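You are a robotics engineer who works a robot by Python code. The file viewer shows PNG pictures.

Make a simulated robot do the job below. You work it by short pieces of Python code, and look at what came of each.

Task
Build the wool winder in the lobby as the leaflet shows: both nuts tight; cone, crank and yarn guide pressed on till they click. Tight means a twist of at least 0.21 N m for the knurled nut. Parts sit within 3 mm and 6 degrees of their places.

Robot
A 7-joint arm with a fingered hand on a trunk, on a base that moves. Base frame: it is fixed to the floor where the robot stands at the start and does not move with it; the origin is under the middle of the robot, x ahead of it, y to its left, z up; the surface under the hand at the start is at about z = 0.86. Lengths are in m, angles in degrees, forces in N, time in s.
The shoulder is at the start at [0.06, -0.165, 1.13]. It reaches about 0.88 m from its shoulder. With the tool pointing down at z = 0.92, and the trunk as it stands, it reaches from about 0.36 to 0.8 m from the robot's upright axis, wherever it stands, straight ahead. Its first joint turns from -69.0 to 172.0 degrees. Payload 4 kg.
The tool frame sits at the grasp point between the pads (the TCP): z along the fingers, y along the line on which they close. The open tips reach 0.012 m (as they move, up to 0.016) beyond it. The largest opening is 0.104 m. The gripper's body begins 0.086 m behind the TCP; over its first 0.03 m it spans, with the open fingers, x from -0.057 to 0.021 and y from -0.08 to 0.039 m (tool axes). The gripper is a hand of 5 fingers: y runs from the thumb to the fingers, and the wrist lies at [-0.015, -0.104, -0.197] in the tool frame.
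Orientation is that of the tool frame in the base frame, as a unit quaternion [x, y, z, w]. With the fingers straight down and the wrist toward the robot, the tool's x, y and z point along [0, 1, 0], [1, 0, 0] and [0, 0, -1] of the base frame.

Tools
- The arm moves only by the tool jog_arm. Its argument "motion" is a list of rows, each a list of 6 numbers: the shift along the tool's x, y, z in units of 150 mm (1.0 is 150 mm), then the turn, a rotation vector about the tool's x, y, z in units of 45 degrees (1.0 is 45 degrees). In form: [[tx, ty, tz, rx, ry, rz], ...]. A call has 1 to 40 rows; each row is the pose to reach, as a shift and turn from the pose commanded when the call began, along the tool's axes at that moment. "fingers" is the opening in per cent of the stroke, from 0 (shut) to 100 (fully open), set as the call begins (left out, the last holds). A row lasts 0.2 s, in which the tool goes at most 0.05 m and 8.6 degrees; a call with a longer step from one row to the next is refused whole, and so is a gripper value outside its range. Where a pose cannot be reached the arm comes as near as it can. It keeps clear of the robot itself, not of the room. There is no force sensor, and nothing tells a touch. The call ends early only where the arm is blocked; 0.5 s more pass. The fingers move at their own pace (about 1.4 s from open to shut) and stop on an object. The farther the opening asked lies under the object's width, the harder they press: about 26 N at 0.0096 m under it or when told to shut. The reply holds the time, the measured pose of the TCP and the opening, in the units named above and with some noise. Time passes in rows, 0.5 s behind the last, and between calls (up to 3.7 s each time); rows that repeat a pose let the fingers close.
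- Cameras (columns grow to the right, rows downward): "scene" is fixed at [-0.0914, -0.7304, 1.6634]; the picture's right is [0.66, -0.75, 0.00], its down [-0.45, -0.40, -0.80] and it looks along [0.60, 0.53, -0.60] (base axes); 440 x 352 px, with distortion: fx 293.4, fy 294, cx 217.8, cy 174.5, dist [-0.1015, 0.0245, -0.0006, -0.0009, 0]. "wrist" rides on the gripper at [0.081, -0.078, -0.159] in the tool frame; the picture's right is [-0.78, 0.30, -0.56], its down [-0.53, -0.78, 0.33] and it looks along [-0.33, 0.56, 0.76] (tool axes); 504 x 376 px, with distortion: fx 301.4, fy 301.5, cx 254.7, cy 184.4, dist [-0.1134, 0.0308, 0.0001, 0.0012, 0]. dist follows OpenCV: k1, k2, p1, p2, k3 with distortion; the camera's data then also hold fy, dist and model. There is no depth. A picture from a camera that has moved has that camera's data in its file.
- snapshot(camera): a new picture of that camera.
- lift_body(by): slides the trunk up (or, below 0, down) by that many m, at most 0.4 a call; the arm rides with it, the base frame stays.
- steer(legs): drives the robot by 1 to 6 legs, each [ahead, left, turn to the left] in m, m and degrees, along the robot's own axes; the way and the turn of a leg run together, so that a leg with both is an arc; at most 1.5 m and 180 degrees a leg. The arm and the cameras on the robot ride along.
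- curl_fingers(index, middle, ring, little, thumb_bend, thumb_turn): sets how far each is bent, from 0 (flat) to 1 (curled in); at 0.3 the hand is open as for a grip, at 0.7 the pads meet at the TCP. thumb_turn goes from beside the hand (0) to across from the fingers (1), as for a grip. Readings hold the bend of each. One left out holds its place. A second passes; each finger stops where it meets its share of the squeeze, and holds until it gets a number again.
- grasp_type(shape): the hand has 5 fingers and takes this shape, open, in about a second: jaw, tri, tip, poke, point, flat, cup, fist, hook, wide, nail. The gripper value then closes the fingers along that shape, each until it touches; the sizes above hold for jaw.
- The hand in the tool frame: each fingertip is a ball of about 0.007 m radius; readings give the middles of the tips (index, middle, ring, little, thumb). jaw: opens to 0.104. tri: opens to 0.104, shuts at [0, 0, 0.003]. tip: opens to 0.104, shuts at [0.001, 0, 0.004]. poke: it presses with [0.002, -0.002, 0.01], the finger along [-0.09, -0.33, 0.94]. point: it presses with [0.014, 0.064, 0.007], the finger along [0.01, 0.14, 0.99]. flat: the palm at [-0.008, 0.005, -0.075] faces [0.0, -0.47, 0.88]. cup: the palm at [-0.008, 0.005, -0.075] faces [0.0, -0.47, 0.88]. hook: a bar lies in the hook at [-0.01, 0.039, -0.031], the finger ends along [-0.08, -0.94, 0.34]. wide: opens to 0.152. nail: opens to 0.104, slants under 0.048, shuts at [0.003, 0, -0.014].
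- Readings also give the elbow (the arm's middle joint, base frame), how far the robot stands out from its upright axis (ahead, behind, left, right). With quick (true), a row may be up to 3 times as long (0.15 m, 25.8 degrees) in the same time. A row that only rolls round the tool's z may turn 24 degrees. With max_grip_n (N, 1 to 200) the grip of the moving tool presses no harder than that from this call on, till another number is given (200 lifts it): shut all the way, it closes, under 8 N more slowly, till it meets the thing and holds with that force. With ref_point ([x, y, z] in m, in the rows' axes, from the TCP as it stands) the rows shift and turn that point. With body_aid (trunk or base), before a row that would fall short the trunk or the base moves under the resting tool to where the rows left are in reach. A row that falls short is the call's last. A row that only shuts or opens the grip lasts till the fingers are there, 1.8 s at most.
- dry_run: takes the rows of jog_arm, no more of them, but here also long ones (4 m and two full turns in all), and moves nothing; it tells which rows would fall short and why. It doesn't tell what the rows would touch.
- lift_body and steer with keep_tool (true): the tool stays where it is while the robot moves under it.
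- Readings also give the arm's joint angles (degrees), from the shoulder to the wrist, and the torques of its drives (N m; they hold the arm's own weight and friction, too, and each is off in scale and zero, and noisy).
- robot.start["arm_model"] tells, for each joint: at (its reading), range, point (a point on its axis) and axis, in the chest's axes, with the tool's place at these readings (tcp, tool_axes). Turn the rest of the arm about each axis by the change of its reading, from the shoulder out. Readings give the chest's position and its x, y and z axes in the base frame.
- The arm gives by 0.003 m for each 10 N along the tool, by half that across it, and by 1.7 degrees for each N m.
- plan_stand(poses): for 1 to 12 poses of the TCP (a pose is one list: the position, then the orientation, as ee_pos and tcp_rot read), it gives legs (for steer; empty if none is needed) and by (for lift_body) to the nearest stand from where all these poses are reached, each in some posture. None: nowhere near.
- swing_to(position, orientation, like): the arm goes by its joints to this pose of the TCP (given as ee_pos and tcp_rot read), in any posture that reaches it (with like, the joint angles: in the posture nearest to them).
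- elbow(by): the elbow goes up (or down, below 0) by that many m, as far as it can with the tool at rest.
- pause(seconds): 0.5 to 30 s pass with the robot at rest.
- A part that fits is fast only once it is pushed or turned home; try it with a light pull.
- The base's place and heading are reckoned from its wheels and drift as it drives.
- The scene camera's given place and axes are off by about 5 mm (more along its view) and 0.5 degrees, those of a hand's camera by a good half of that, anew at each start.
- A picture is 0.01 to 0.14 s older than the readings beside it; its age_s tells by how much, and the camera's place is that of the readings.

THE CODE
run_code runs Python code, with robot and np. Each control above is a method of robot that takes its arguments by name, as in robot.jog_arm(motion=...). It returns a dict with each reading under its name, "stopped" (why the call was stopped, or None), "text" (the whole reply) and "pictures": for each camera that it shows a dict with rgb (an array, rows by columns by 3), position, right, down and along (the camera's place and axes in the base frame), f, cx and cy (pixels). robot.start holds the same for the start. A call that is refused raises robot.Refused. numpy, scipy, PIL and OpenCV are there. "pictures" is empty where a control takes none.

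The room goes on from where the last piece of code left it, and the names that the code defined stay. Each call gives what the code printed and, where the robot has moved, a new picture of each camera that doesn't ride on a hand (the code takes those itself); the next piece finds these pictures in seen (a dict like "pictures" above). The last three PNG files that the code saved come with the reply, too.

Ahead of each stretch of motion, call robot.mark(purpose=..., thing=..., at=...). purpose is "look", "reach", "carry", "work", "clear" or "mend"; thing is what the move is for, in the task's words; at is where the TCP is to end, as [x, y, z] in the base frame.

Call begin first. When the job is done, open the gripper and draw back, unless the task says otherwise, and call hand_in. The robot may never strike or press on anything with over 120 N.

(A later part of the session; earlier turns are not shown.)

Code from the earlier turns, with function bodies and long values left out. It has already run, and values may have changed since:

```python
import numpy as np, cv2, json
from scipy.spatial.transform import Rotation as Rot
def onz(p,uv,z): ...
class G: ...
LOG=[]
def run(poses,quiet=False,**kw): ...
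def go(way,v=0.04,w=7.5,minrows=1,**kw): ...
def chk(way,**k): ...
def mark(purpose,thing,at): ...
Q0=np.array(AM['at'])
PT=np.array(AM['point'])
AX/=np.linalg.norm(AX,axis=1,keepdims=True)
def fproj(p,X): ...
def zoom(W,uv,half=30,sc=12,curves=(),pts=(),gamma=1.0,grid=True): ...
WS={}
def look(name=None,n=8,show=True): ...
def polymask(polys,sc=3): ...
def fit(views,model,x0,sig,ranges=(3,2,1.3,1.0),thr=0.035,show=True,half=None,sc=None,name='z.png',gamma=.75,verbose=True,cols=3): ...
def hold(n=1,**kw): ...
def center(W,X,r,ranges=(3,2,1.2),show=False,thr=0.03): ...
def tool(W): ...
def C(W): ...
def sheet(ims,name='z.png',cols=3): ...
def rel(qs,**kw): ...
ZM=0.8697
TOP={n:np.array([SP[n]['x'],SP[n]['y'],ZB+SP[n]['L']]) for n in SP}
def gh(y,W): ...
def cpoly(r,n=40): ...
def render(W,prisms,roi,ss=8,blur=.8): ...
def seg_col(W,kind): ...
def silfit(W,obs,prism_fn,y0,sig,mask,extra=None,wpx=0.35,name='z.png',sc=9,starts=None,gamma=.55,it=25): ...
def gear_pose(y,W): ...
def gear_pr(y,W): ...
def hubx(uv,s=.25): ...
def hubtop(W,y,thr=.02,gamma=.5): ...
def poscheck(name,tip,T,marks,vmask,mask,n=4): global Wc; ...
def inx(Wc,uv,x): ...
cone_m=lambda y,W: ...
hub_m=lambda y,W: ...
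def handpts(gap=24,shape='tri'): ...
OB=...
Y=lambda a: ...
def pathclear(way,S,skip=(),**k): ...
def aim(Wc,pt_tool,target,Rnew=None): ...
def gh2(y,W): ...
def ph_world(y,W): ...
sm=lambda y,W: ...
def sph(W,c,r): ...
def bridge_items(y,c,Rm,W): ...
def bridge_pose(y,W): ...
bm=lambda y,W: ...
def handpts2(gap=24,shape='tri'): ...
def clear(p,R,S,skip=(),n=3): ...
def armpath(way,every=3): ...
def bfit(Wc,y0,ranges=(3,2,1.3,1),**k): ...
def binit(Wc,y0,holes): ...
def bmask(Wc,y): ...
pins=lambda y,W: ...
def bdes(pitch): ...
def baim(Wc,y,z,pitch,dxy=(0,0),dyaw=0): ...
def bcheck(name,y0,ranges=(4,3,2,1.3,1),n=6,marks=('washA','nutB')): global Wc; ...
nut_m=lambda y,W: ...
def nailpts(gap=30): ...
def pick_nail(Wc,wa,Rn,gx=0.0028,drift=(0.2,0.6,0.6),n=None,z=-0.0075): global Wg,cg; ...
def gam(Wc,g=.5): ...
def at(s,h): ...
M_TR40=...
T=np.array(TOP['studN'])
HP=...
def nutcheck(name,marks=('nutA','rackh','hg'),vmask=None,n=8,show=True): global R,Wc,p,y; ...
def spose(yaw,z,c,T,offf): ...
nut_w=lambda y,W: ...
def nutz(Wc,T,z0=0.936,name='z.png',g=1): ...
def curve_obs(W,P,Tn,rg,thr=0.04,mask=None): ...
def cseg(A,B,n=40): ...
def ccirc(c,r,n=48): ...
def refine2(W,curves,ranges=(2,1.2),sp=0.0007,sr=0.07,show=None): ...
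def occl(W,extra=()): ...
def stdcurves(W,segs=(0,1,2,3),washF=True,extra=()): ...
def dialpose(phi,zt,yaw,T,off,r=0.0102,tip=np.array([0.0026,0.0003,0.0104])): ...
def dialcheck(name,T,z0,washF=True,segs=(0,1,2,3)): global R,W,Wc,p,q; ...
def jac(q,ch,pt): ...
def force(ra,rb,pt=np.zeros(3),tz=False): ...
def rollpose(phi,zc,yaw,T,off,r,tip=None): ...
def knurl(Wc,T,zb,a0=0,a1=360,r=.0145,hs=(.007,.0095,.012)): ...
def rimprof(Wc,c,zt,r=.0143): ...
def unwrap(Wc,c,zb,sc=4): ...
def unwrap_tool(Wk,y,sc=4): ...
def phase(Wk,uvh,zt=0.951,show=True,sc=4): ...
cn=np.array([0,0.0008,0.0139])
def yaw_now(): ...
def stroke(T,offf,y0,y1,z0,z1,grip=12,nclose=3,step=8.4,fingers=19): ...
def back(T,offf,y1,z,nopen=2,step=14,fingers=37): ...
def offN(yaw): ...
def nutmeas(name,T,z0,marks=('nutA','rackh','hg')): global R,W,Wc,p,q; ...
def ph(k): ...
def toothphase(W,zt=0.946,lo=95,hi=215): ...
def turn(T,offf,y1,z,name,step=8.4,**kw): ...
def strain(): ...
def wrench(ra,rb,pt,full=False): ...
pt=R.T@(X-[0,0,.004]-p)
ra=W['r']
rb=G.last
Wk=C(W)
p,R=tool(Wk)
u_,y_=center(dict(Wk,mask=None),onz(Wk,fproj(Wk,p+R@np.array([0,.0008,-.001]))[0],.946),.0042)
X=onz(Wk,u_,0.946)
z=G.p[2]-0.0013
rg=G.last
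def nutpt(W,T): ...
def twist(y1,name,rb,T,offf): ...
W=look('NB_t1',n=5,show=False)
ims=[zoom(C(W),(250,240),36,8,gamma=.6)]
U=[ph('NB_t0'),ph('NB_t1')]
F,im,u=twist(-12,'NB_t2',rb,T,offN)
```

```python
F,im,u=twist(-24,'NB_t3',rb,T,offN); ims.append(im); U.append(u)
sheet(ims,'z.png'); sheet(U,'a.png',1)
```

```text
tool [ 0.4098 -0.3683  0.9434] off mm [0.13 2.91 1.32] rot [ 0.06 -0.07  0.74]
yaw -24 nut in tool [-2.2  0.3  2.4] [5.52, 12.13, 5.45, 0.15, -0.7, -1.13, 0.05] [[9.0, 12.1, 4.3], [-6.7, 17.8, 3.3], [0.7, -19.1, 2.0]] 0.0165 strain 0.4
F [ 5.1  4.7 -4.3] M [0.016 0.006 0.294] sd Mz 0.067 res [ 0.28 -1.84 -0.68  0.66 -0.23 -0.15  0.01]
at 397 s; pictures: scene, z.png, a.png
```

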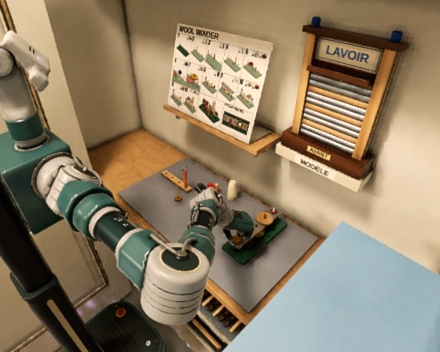

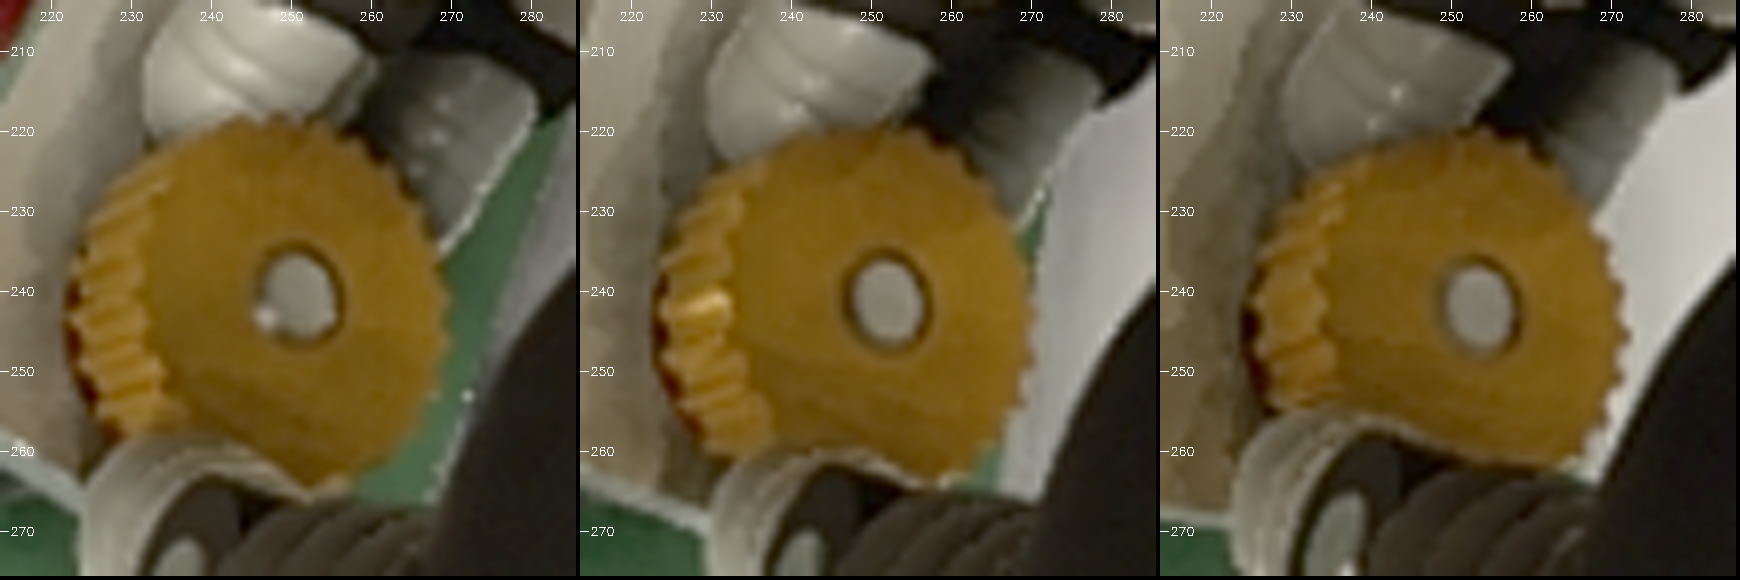

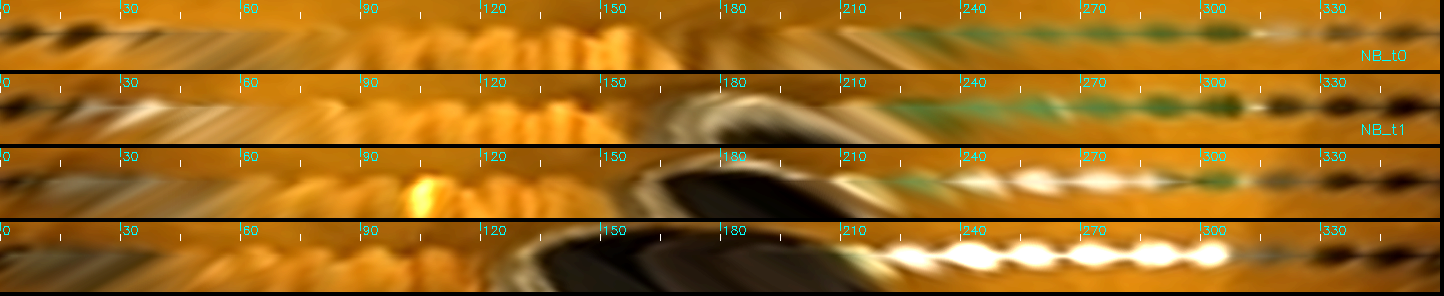

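```python
def frames(q):
    Rm=np.eye(3); t=np.zeros(3); out=[]
    for i in range(7):
        o=Rm@PT[i]+t; a=Rm@AX[i]
        Ri=Rot.from_rotvec(AX[i]*np.radians(q[i]-Q0[i])).as_matrix(); t=t+Rm@(PT[i]-Ri@PT[i]); Rm=Rm@Ri
        out.append((o,a,Rm.copy()))
    return out
def gfeat(q,i):
    fr=frames(q); a=fr[i][1]; gv=np.array([0,0,1.]); f_=[1.]
    for k in range(i,7): f_+=[a@np.cross(fr[k][2][:,j],gv) for j in range(3)]
    return np.array(f_)
Q=np.array([r['joint angles'] for _,_,r in LOG]); TQ=np.array([r['joint torques'] for _,_,r in LOG]); print(Q.shape)
def lastdir(k):
    """sign of the joint's last motion, from the Jacobian and the last commanded step is unknown: use the change since the previous reading"""
    s=np.zeros(7)
    for j in range(7):
        for m in range(k-1,max(k-6,-1),-1):
            d=Q[k,j]-Q[m,j]
            if abs(d)>0.35: s[j]=np.sign(d); break
    return s
SG=np.array([lastdir(k) for k in range(len(Q))])
GM={}
for i in range(7):
    A=np.array([np.r_[gfeat(Q[k],i),SG[k,i]] for k in range(len(Q))]); w=np.ones(len(Q))
    for it in range(20):
        x=np.linalg.solve((A*w[:,None]).T@A+1e-4*np.eye(A.shape[1]),(A*w[:,None]).T@TQ[:,i]); e=TQ[:,i]-A@x; s_=1.48*np.median(abs(e)); w=1/(1+(e/(2*s_))**2)
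    GM[i]=(x,s_); print(i+1,'sd',round(s_,3),'fric',round(x[-1],3))
def wrench2(r,pt,sg=None):
    q_=np.array(r['joint angles']); sg=np.zeros(7) if sg is None else sg
    dt=np.array(r['joint torques'])-np.array([np.r_[gfeat(q_,i),sg[i]]@GM[i][0] for i in range(7)])
    J=jac(q_,np.array(r['chest position']),pt); w=1/np.array([np.hypot(GM[i][1],GM[i][0][-1]*(0.7 if sg[i]==0 else .3)) for i in range(7)])
    A=-J.T; pr=np.diag([1/30,1/30,1/30,1/.05,1/.05,1/1.]); M=np.vstack([A*w[:,None],pr]); F=np.linalg.lstsq(M,np.r_[dt*w,np.zeros(6)],rcond=None)[0]; sd=np.sqrt(np.diag(np.linalg.inv(M.T@M)))
    print('F',F[:3].round(1),'Mz',F[5].round(3),'sd',sd[[0,1,2,5]].round(2),'res',(dt-A@F).round(2)); return F
def sgof(r):
    for k in range(len(LOG)-1,-1,-1):
        if LOG[k][2]['t']==r['t']: return SG[k] if k<len(SG) else None
for k,pt_ in (('NB_8',None),('NB_e7',None),('NB_e8',None),('NB_e9a',None),('NB_e9b',None),('NB_e9c',None),('NB_e9d',None),('NB_e10a',(4.6,.6,3.2)),('NB_t0',None),('NB_t1',None),('NB_t2',(-1.4,.6,3.2)),('NB_t3',(-2.2,.3,2.4))):
    print(k,end=' '); wrench2(WS[k]['r'],np.array(pt_ or (0,.8,3.5))*1e-3,sgof(WS[k]['r']))
```

```text
(200, 7)
1 sd 0.518 fric 0.069
2 sd 0.542 fric -0.034
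3 sd 0.295 fric 0.014
4 sd 0.304 fric -0.033
5 sd 0.103 fric -0.011
6 sd 0.096 fric 0.013
7 sd 0.051 fric -0.003
NB_8 F [-1.   1.3  0.7] Mz 0.003 sd [0.93 0.42 1.13 0.07] res [-0.62  0.32  0.09  0.02 -0.01  0.03  0.  ]
NB_e7 F [-1.8  0.2  0.8] Mz 0.023 sd [0.48 0.56 0.83 0.07] res [ 0.31  0.28  0.2  -0.37  0.09  0.03 -0.02]
NB_e8 F [-1.7  0.7 -0.3] Mz 0.069 sd [0.48 0.56 0.82 0.07] res [ 0.66  0.14  0.04 -0.34  0.08  0.02 -0.01]
NB_e9a F [-2.2  1.8  0.7] Mz 0.041 sd [0.61 0.51 0.9  0.07] res [-0.26  0.02  0.12  0.14 -0.05  0.    0.01]
NB_e9b F [ 1.   2.  -0.6] Mz 0.062 sd [0.95 0.43 1.14 0.07] res [ 0.66 -0.63  0.01  0.21 -0.09 -0.08  0.01]
NB_e9c F [ 1.  -0.2 -1.2] Mz 0.01 sd [0.72 0.44 0.97 0.06] res [-0.07 -0.63 -0.17  0.26 -0.1  -0.06  0.01]
NB_e9d F [ 3.7 -1.   0.7] Mz 0.032 sd [0.48 0.57 0.82 0.07] res [ 0.26  0.44  0.02 -0.09  0.04  0.03 -0.  ]
NB_e10a F [-1.4 -8.4  0.8] Mz 0.16 sd [0.98 0.41 1.15 0.07] res [ 0.58 -1.17  0.16  0.33 -0.1  -0.15  0.01]
NB_t0 F [-0.2 -0.4  0.4] Mz 0.002 sd [0.97 0.41 1.15 0.07] res [ 0.2  -0.17 -0.02  0.07 -0.02 -0.02  0.  ]
NB_t1 F [ 0.9 -0.2  0.8] Mz 0.017 sd [0.97 0.41 1.15 0.07] res [-0.18  0.39 -0.17  0.23 -0.12  0.02  0.02]
NB_t2 F [ 1.4  1.6 -0.8] Mz 0.168 sd [0.91 0.4  1.11 0.06] res [ 0.1   0.22 -0.21  0.19 -0.09  0.01  0.02]
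NB_t3 F [ 4.   3.7 -2.2] Mz 0.258 sd [0.82 0.41 1.04 0.06] res [ 0.25 -0.41 -0.22  0.28 -0.1  -0.05  0.01]
at 397 s; pictures: none, as the robot has not moved
```

```python
def twist(y1,name,T,offf):
    y0=yaw_now(); n=int(np.ceil(abs(y1-y0)/5))
    r=run([spose(y0+(y1-y0)*s,G.p[2],cn,T,offf) for s in np.arange(1,n+1)/n],quiet=True)
    W=look(name,n=5,show=False); pt,u_=nutpt(W,T)
    print('yaw',y1,'nut in tool',(pt*1e3).round(1),(np.array(r['fingertips'])[[0,1,4]]*1e3).round(1).tolist(),r['finger_gap'],'strain',round(strain(),1))
    F=wrench2(r,pt); Wk=C(W); im=unwrap(Wk,onz(Wk,u_,.946),.931).astype(float); im=np.clip(im/np.percentile(im,90)*200,0,255).astype(np.uint8)[:70].copy()
    for d in range(0,360,15): cv2.line(im,(d*4,12),(d*4,18),(255,255,255),1)
    return F,zoom(Wk,(250,240),36,8,gamma=.6),im
ims=ims[-1:]; U=U[-2:]
for i,yy in enumerate((-33,-42)):
    F,im,u=twist(yy,f'NB_t{4+i}',T,offN); ims.append(im); U.append(u)
    if F[5]>0.36: break
sheet(ims,'z.png'); sheet(U,'a.png',1)
```

```text
tool [ 0.4101 -0.3668  0.9425] off mm [0.5  4.4  0.37] rot [ 0.13 -0.06  0.7 ]
yaw -33 nut in tool [-2.8 -0.5  1.5] [[8.5, 11.7, 3.4], [-7.7, 16.4, 4.0], [6.8, -17.7, 2.6]] 0.0165 strain -6.4
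F [ 4.4  4.2 -2.4] Mz 0.153 sd [0.75 0.43 0.99 0.06] res [ 0.12  0.29 -0.21  0.14 -0.05  0.01  0.01]
tool [ 0.4139 -0.3659  0.9435] off mm [4.29 5.24 1.37] rot [ 0.12 -0.18  0.62]
yaw -42 nut in tool [-5.8 -0.6  2.4] [[8.6, 9.1, 2.5], [-7.7, 16.8, 3.6], [7.9, -13.2, 0.7]] 0.0159 strain -7.5
F [11.   6.3 -3.5] Mz 0.082 sd [0.68 0.46 0.95 0.06] res [-0.04 -0.15 -0.06  0.1  -0.03 -0.02  0.  ]
at 398 s; pictures: scene, z.png, a.png
```

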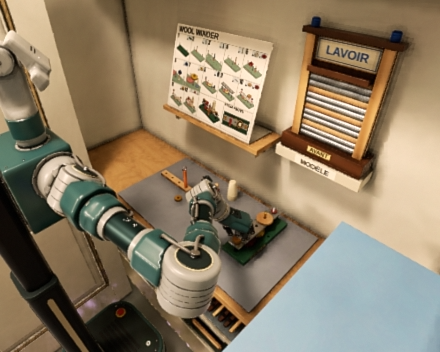

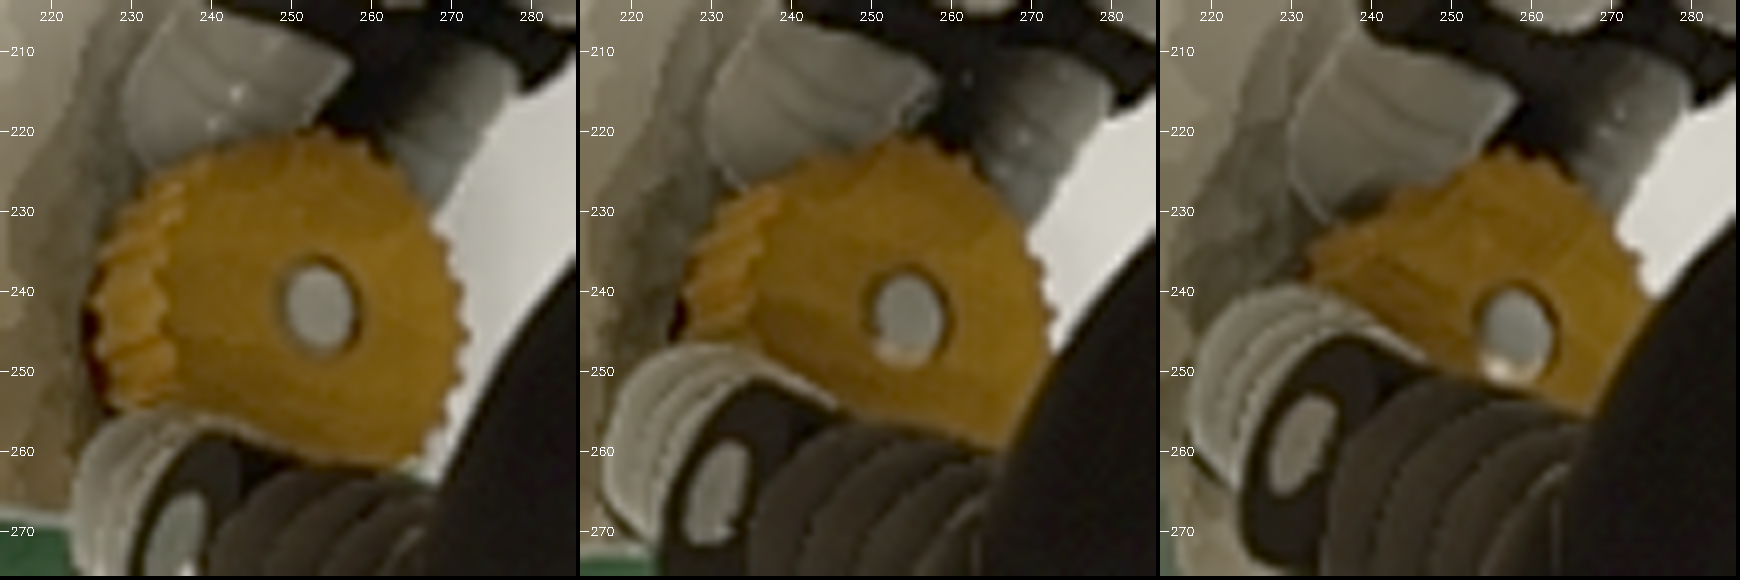

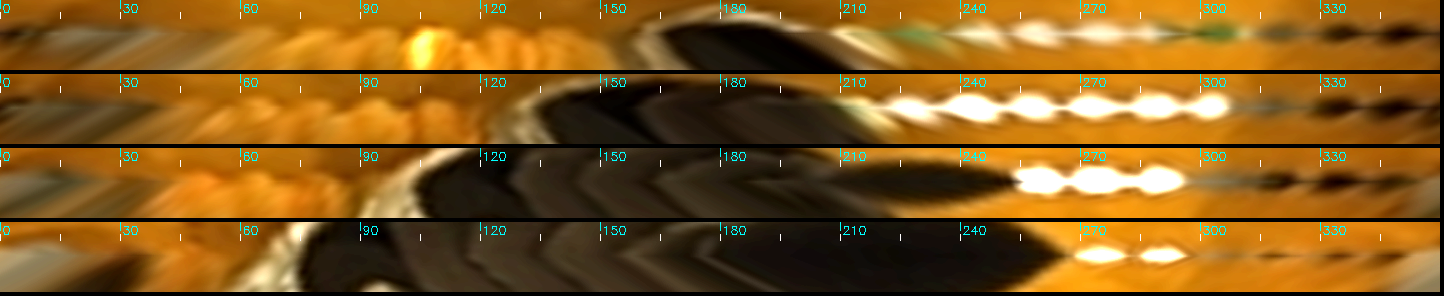

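```python
def rimshot(name,T):
    W=look(name,n=6,show=False); pt,u_=nutpt(W,T); Wk=C(W)
    im=unwrap(Wk,onz(Wk,u_,.946),.931).astype(float); im=np.clip(im/np.percentile(im,90)*200,0,255).astype(np.uint8)[:70].copy()
    for d in range(0,360,15): cv2.line(im,(d*4,12),(d*4,18),(255,255,255),1)
    cv2.putText(im,name,(1360,60),0,.5,(0,255,255),1)
    print(name,'nut in tool',(pt*1e3).round(1),(np.array(G.last['fingertips'])[[0,1,4]]*1e3).round(1).tolist(),G.last['finger_gap']); F=wrench2(G.last,pt)
    return F,zoom(Wk,(250,240),36,8,gamma=.6),im,pt
hold(3,fingers=35)
F,im,u,pt=rimshot('NB_u0',T); ims=[im]; U=[u]; print(toothphase(WS['NB_u0']),toothphase(WS['NB_t0']))
sheet(ims,'z.png'); sheet(U,'a.png',1)
```

```text
t 400.3 stop None pos [ 0.4092 -0.3713  0.9433] err mm [-0.4 -0.1  1.2] rot [-0.   0.1  0.2] gap 0.0372 q [47.5, 89.2, -67.9, 130.6, 37.7, -75.3, 95.0]
tool [ 0.408  -0.369   0.9434] off mm [-1.54  2.16  1.29] rot [-0.    0.3   0.32]
NB_u0 nut in tool [-0.5  1.1  2.4] [[9.2, 24.8, 4.3], [-9.4, 25.2, 4.3], [-0.3, -25.8, 3.0]] 0.0372
F [ 0.3 -0.  -0.2] Mz -0.01 sd [0.69 0.46 0.95 0.06] res [ 0.09  0.41 -0.06 -0.01  0.01  0.03  0.  ]
(np.float64(4.744839626218326), np.float64(15.810385561578167)) (np.float64(4.750024900482906), np.float64(3.588365382667482))
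at 400 s; pictures: scene, z.png, a.png
```

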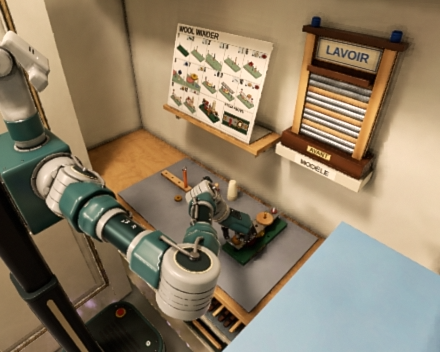

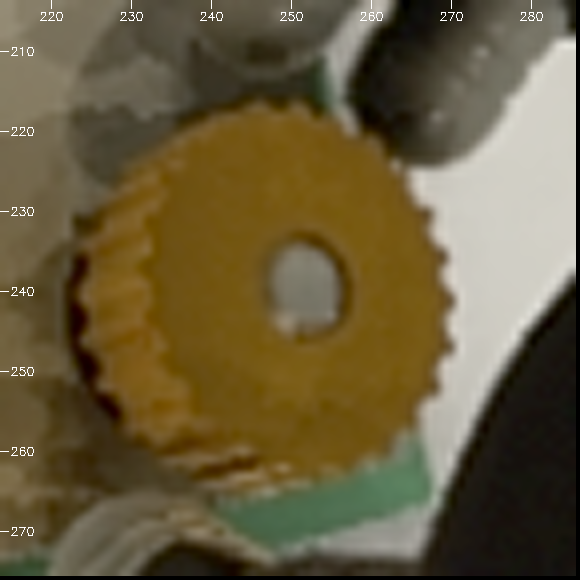

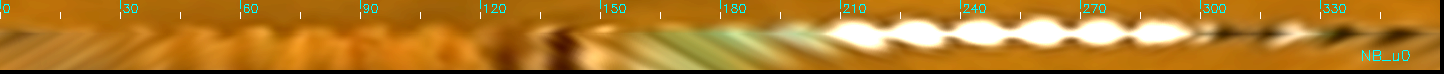

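```python
def rollrows(angs,p=None):
    p=G.p.copy() if p is None else p
    return [(p,G.R@Rot.from_euler('z',a,degrees=True).as_matrix()) for a in angs]
run([(G.p.copy(),G.R)]*5+rollrows([14,28]),fingers=0,max_grip_n=26,quiet=True)
F,im,u,pt=rimshot('NB_u1',T); ims.append(im); U.append(u); print(yaw_now(),toothphase(WS['NB_u1']))
sheet(ims,'z.png'); sheet(U,'a.png',1)
```

```text
tool [ 0.4107 -0.3679  0.9426] off mm [1.11 3.32 0.49] rot [-0.22 -0.19  0.16]
NB_u1 nut in tool [-2.3  1.6  1.6] [[9.6, 13.1, 2.8], [-9.2, 17.1, 2.9], [-6.7, -17.8, 1.7]] 0.0163
F [ 4.5  3.5 -2.2] Mz 0.237 sd [0.54 0.54 0.85 0.07] res [-0.27  0.33  0.02  0.11 -0.02  0.02  0.01]
-70.00000000000001 (np.float64(5.678988119819799), np.float64(10.178440912482143))
at 403 s; pictures: scene, z.png, a.png
```

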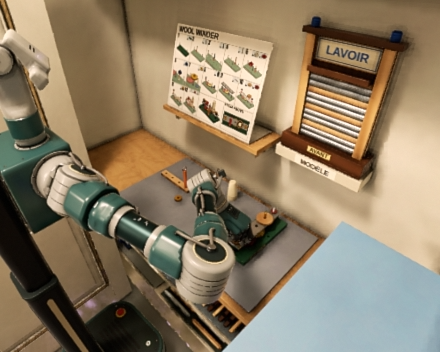

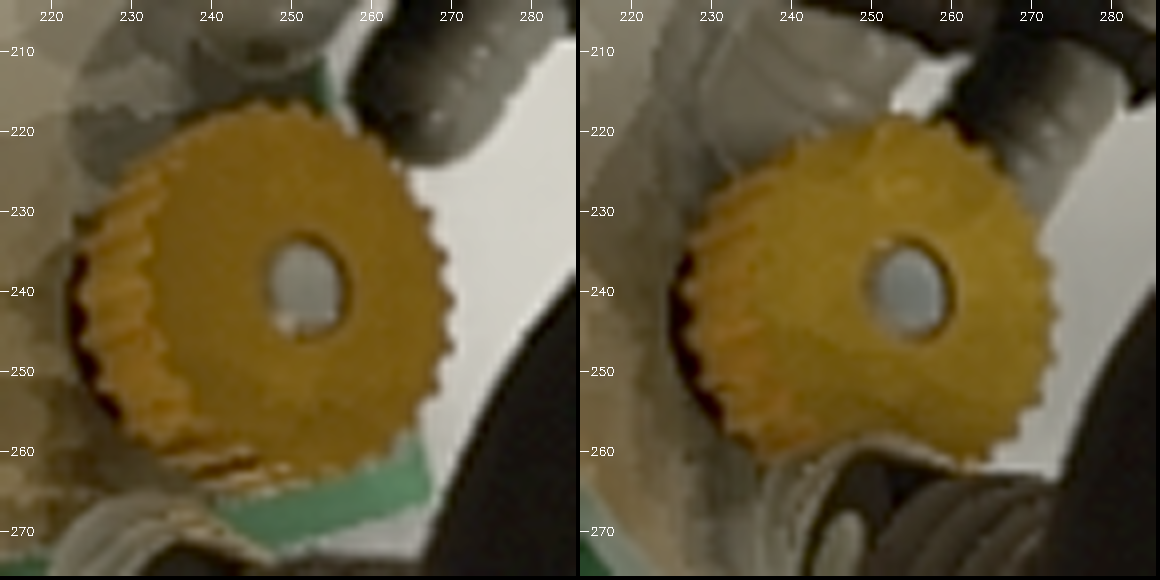

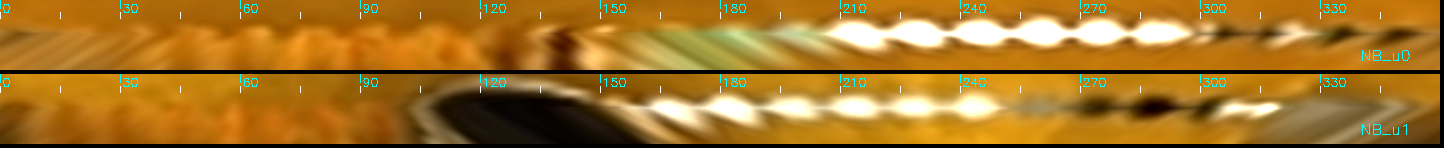

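```python
for i in range(3):
    r=robot.pause(seconds=0.5); G.last=r; print(r['t'],(np.array(r['fingertips'])[[0,1,4]]*1e3).round(1).tolist(),r['joint torques'],end=' '); wrench2(r,pt)
print(WS['NB_u1']['r']['t'],WS['NB_u1']['r']['joint torques'])
```

```text
403.5 [[10.1, 14.2, 3.9], [-9.2, 17.1, 2.9], [-5.1, -17.5, 1.7]] [8.31, 9.9, 5.61, 0.84, -0.51, -1.39, 0.08] F [ 3.6  2.9 -1.7] Mz 0.217 sd [0.54 0.54 0.85 0.07] res [ 0.41  1.14 -0.03 -0.04  0.06  0.07 -0.  ]
404.0 [[9.0, 13.7, 4.6], [-9.2, 17.1, 2.9], [-2.8, -17.7, 2.5]] [8.42, 9.78, 5.7, 1.1, -0.47, -1.19, 0.12] F [ 3.2  2.1 -1.7] Mz 0.241 sd [0.54 0.54 0.85 0.07] res [ 0.4   1.44 -0.05  0.01  0.06  0.09  0.  ]
404.5 [[8.3, 10.1, 1.9], [-10.0, 14.1, 1.4], [14.7, 0.7, -3.8]] [6.73, 6.95, 4.5, 5.89, 1.5, -0.82, -0.3] F [11.  -7.6 -4.8] Mz -0.017 sd [0.54 0.54 0.85 0.07] res [-0.11  1.53 -0.18  0.35 -0.02  0.08  0.02]
403.0 [7.54, 9.61, 5.57, 0.89, -0.57, -1.72, 0.07]
at 404 s; pictures: scene
```

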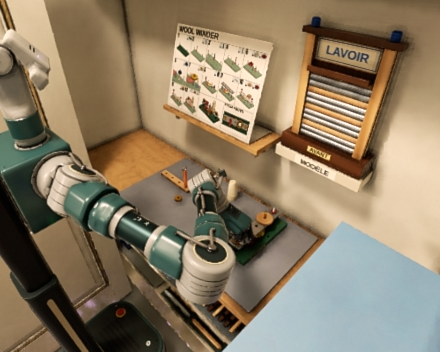

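```python
r=back(T,offN,-40,G.p[2]+0.0003,nopen=3,fingers=36)
F,im,u,pt=rimshot('NB_u2',T); ims=[im]; U=[u]; print(toothphase(WS['NB_u2']))
Wc=refine2(WS['NB_u2'],stdcurves(WS['NB_u2'],segs=(0,1,2,3),extra=[(TOP['studN'],.016,.93,.952)]),show='w.png')
sheet(ims,'z.png'); sheet(U,'a.png',1)
```

```text
tool [ 0.4084 -0.3687  0.9432] off mm [-1.15  2.47  0.77] rot [-0.35  0.18  0.07]
NB_u2 nut in tool [-0.1  0.7  2.2] [[9.8, 26.1, 3.7], [-8.9, 26.3, 4.1], [0.1, -27.0, 3.0]] 0.0388
F [ 0.1  0.1 -1.2] Mz -0.06 sd [0.7  0.45 0.96 0.06] res [ 0.51  0.21 -0.04 -0.14  0.05  0.02 -0.01]
(np.float64(13.175675407285972), np.float64(15.630207214171925))
refine d [ 0.38 -0.57  0.75 -0.05  0.01  0.07] sd [0.21 0.26 0.21] {'p0': (31, -0.06, 0.22), 'p1': (13, -0.03, 0.1), 'p3': (16, -0.12, 0.31), 's0': (6, 0.02, 0.08), 's1': (18, -0.11, 0.23), 's2': (4, 0.07, 0.07), 's3': (18, 0.06, 0.24), 'disc': (42, -0.04, 0.26), 'washF': (26, 0.08, 0.3)}
at 408 s; pictures: scene, w.png, z.png, a.png
```

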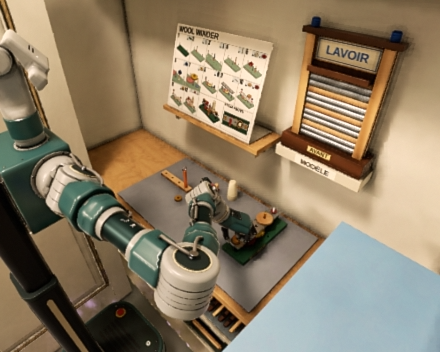

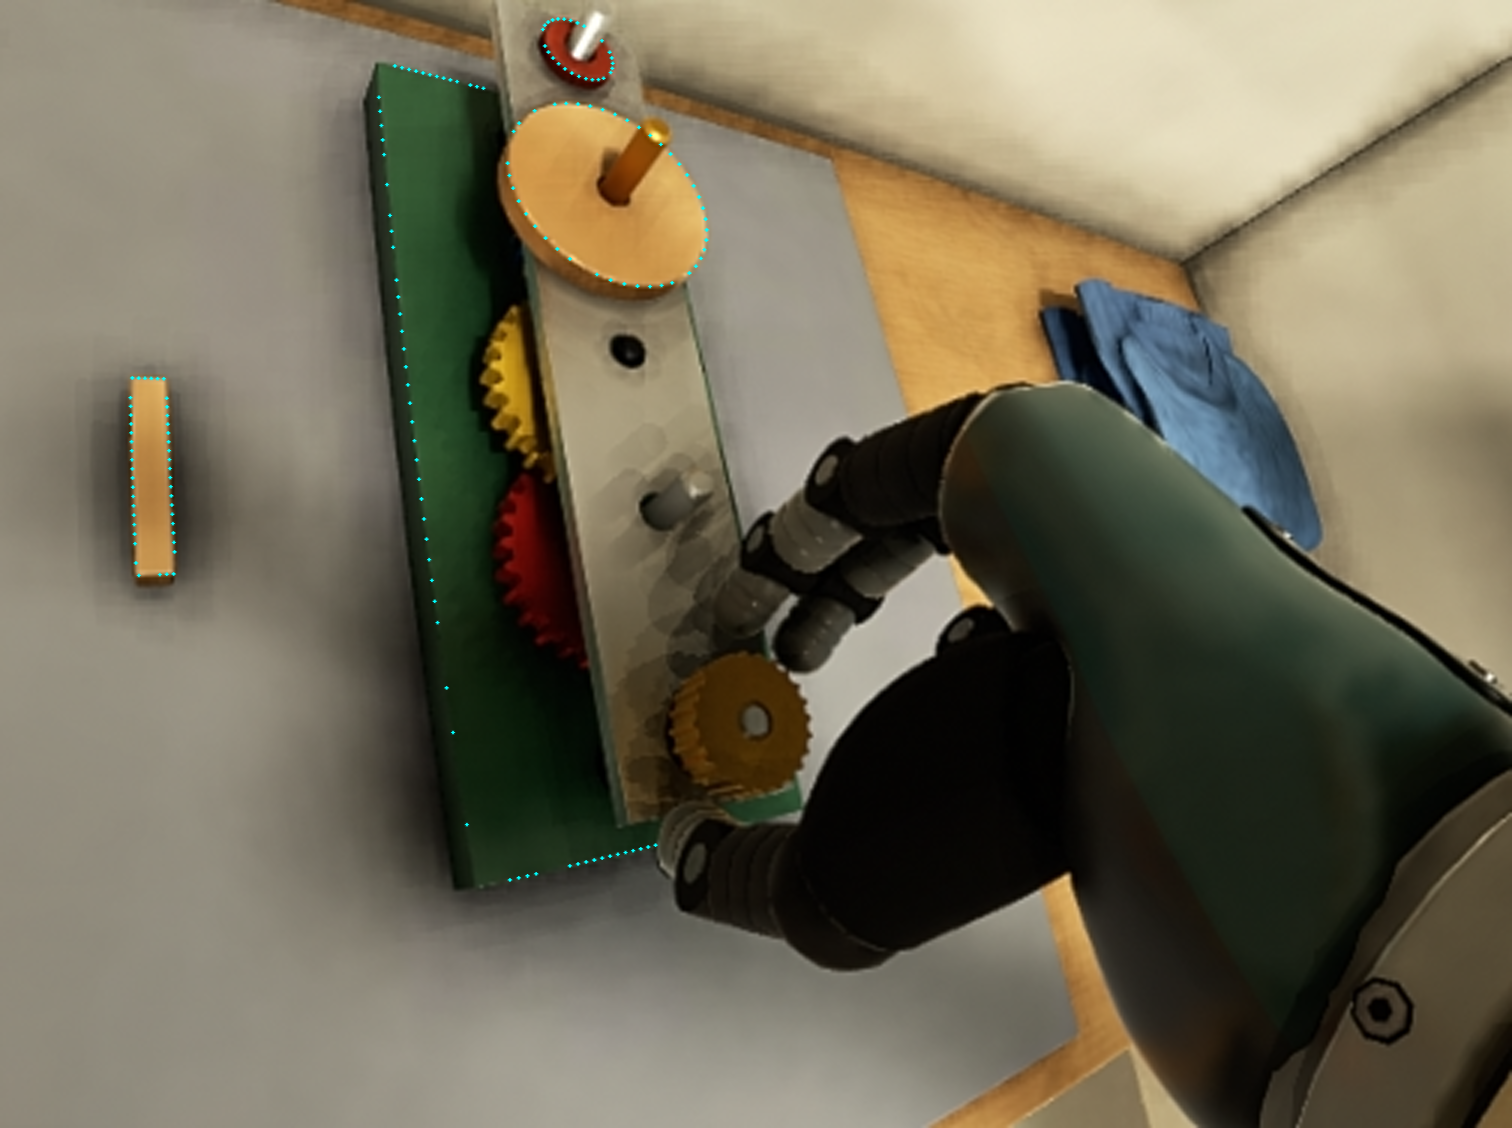

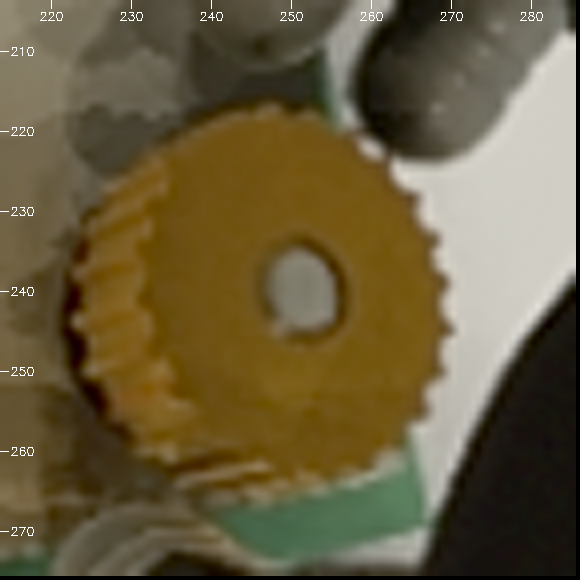

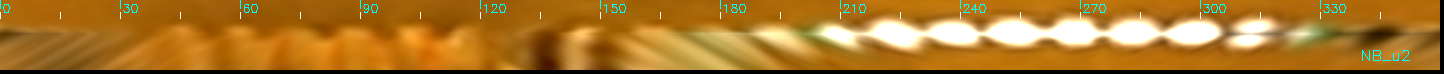

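```python
def firm(name,T,ang=28,dx=0.005,nclose=4,grip=26):
    b=G.p.copy(); Rs=G.R; ps=[(b,Rs)]*nclose
    for s in (.5,1):
        Rn=Rs@Rot.from_euler('z',ang*s,degrees=True).as_matrix(); d=-Rn[:,0]*dx*s; d[2]=0; ps.append((b+d,Rn))
    run(ps,fingers=0,max_grip_n=grip,quick=True,quiet=True)
    F,im,u,pt=rimshot(name+'a',T); ims.append(im); U.append(u); print('  phase',toothphase(WS[name+'a']))
    run([(G.p.copy(),G.R),(b,G.R),(b,G.R)],fingers=36,quiet=True)
    F2,im,u,pt=rimshot(name+'b',T); ims.append(im); U.append(u); print('  phase',toothphase(WS[name+'b']),'yaw',yaw_now())
    return F
F=firm('NB_v',T)
sheet(ims,'z.png'); sheet(U,'a.png',1)
```

```text
tool [ 0.4076 -0.3704  0.9444] off mm [2.63 2.68 2.01] rot [-0.17 -0.08  0.02]
NB_va nut in tool [0.8 1.1 3.4] [[9.4, 15.6, 4.2], [-9.4, 16.1, 2.8], [-3.1, -18.1, 1.4]] 0.0172
F [ 6.9  2.  -2.5] Mz 0.266 sd [0.55 0.53 0.86 0.07] res [ 0.64  0.54 -0.04 -0.16  0.07  0.04 -0.01]
  phase (np.float64(11.967867385037337), np.float64(11.026756962094106))
tool [ 0.4109 -0.3704  0.9431] off mm [1.28 0.82 0.75] rot [-0.12  0.08 -0.07]
NB_vb nut in tool [-0.8  1.   2.2] [[9.1, 25.9, 4.0], [-8.9, 25.9, 3.4], [-0.4, -26.9, 2.8]] 0.04
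F [ 0.3  0.1 -0.1] Mz 0.026 sd [0.54 0.54 0.86 0.07] res [-0.15  1.31 -0.11  0.26 -0.01  0.07  0.01]
  phase (np.float64(13.047523483802742), np.float64(14.103954643487816)) yaw -68.0
at 412 s; pictures: scene, z.png, a.png
```

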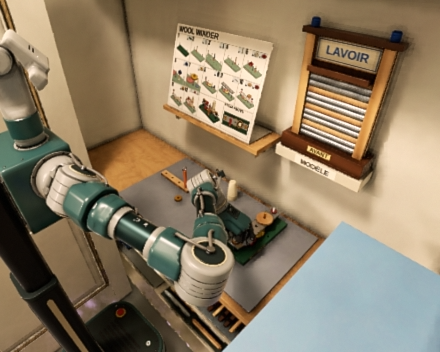

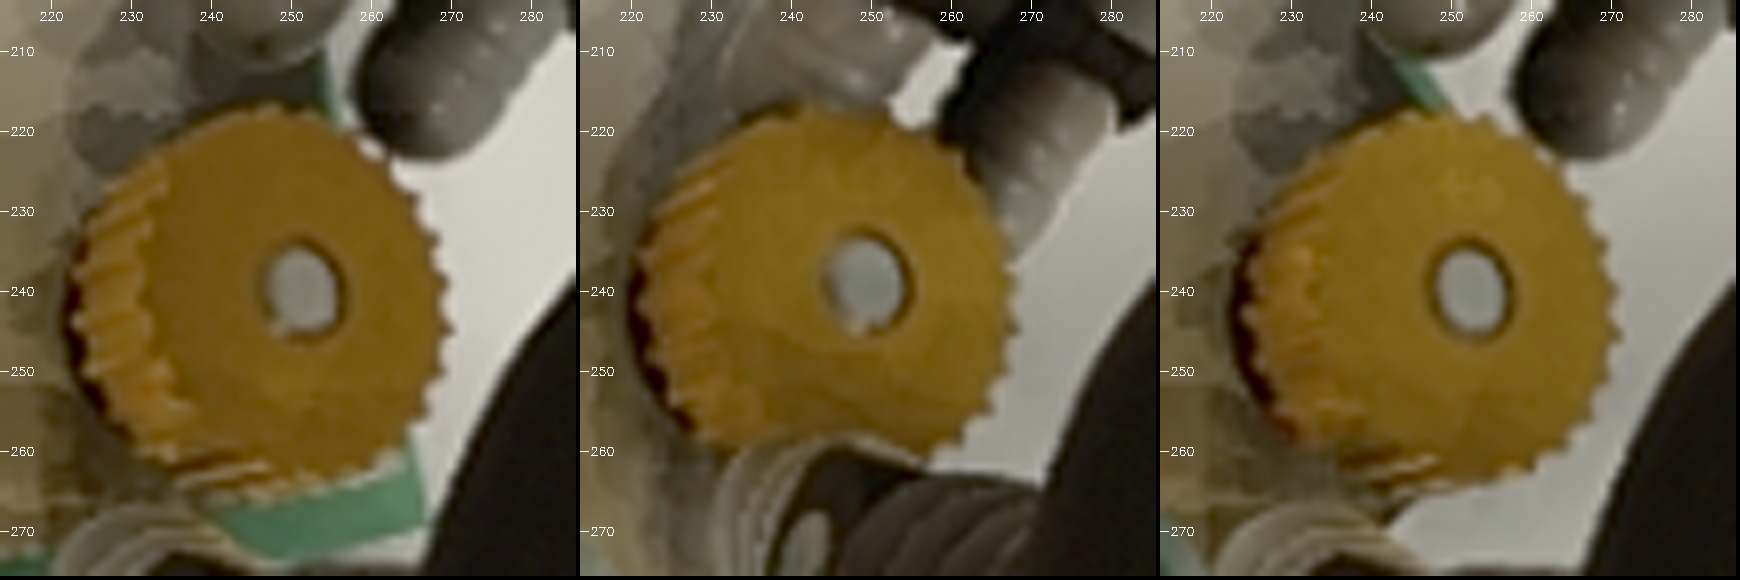

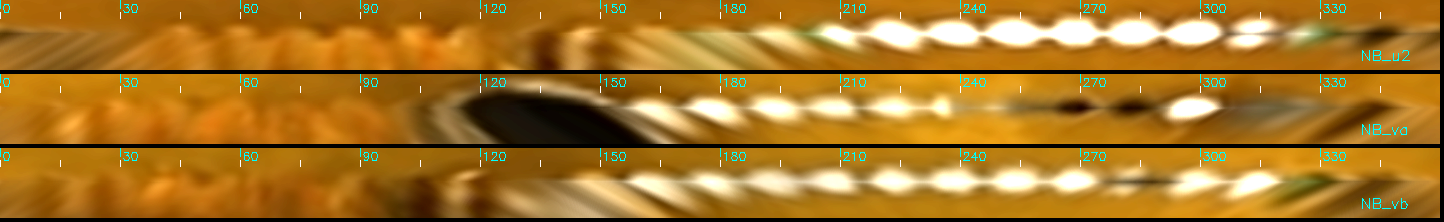

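```python
OB['nutN']=((0.4095,-0.3699),0.015,0.9465)
NA=np.array([0.459,-0.0344,ZM]); off=np.array([-0.0006,0.0015,0.0003])
for yaw in (-10,10,35,50):
    print(yaw,clear(NA+[0,0,.0139],Y(yaw),handpts2(38)))
for yaw in (-10,35):
    Rn=Y(yaw); pre=NA+[0,0,0.036]-Rn@np.array([0,0.0008,0])
    way=[(np.array([0.425,-0.30,0.968]),G.rfix.T@Y(-68+(yaw+68)*.2)),(np.array([0.445,-0.13,0.94]),G.rfix.T@Y(-68+(yaw+68)*.8)),(pre-off,G.rfix.T@Rn)]
    way=[(G.p+[0,0,.022],G.R)]+way
    pathclear(way,handpts2(40)); chk(way)
```

```text
-10 [(10.5, 'guidering'), (17.0, 'guide'), (72.1, 'crankhub')]
10 [(3.3, 'guidering'), (9.8, 'guide'), (76.8, 'crankhub')]
35 [(1.5, 'guidering'), (8.0, 'guide'), (66.8, 'rack')]
50 [(8.0, 'guidering'), (14.5, 'guide'), (65.3, 'rack')]
[(3.5, 'nutN'), (9.9, 'guidering'), (10.6, 'br0'), (10.9, 'br1'), (13.5, 'studN'), (16.4, 'guide'), (23.5, 'steel')]
11 every row is in reach

[(-0.2, 'guidering'), (3.5, 'nutN'), (6.3, 'guide'), (10.7, 'br0'), (10.9, 'br1'), (14.0, 'studN'), (22.5, 'steel')]
16 every row is in reach
at 412 s; pictures: scene
```

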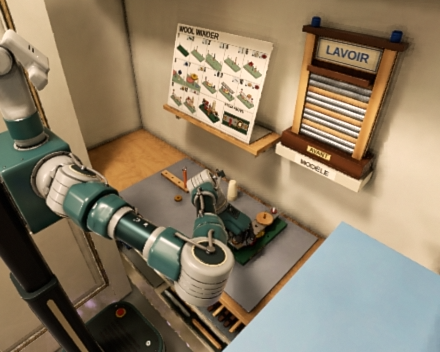

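```python
yaw=-20; Rn=Y(yaw); pre=NA+[0,0,0.036]-Rn@np.array([0,0.0008,0])
mark('clear','knurled nut',G.p+[0,0,.024])
rel([(0,0,8),(0,0,23)])
way=[(np.array([0.425,-0.30,0.968]),G.rfix.T@Y(-68+(yaw+68)*.2)),(np.array([0.445,-0.13,0.94]),G.rfix.T@Y(-68+(yaw+68)*.8)),(pre-off,G.rfix.T@Rn)]
pathclear(way,handpts2(40))
mark('reach','knurled nut',NA+[0,0,.014])
go(way,v=0.042)
```

```text
t 412.9 stop None pos [ 0.4098 -0.3711  0.9666] err mm [0.2 0.1 1.2] rot [-0.   0.1 -0.1] gap 0.04 q [53.1, 79.9, -66.1, 128.3, 43.9, -100.4, 114.4]
[(9.7, 'nutN'), (13.1, 'studN'), (17.0, 'guidering'), (23.5, 'guide'), (23.7, 'steel'), (28.5, 'br0'), (28.5, 'br1')]
t 415.4 stop None pos [ 0.4589 -0.0342  0.9051] err mm [ 0.1  1.4 -0.3] rot [-0.1 -0.2 -0.1] gap 0.04 q [58.8, 32.1, -83.7, 121.4, 25.4, -103.6, 100.9]
at 415 s; pictures: scene
```

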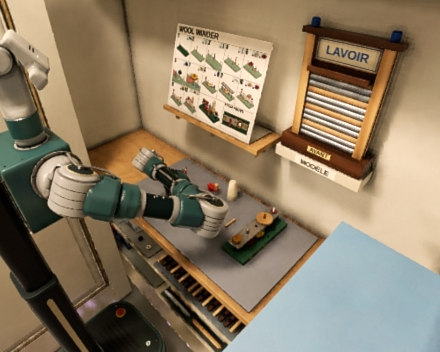

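```python
W=look('NA_1',n=8); Wc=C(W); Wc['mask']=M_TR40
na=fit([Wc],nut_m,dict(x=NA[0],y=NA[1],z=ZM,r=.0148,h0=.0054,h=.015,ri=.0042),dict(x=.002,y=.002),sc=10)
```

```text
tool [ 0.4579 -0.0327  0.9069] off mm [-0.91  2.9   1.48] rot [-0.22 -0.01  0.  ]
x=458.73(0.07) y=-34.80(0.07) n [96] rms 0.37
at 415 s; pictures: w.png, z.png
```

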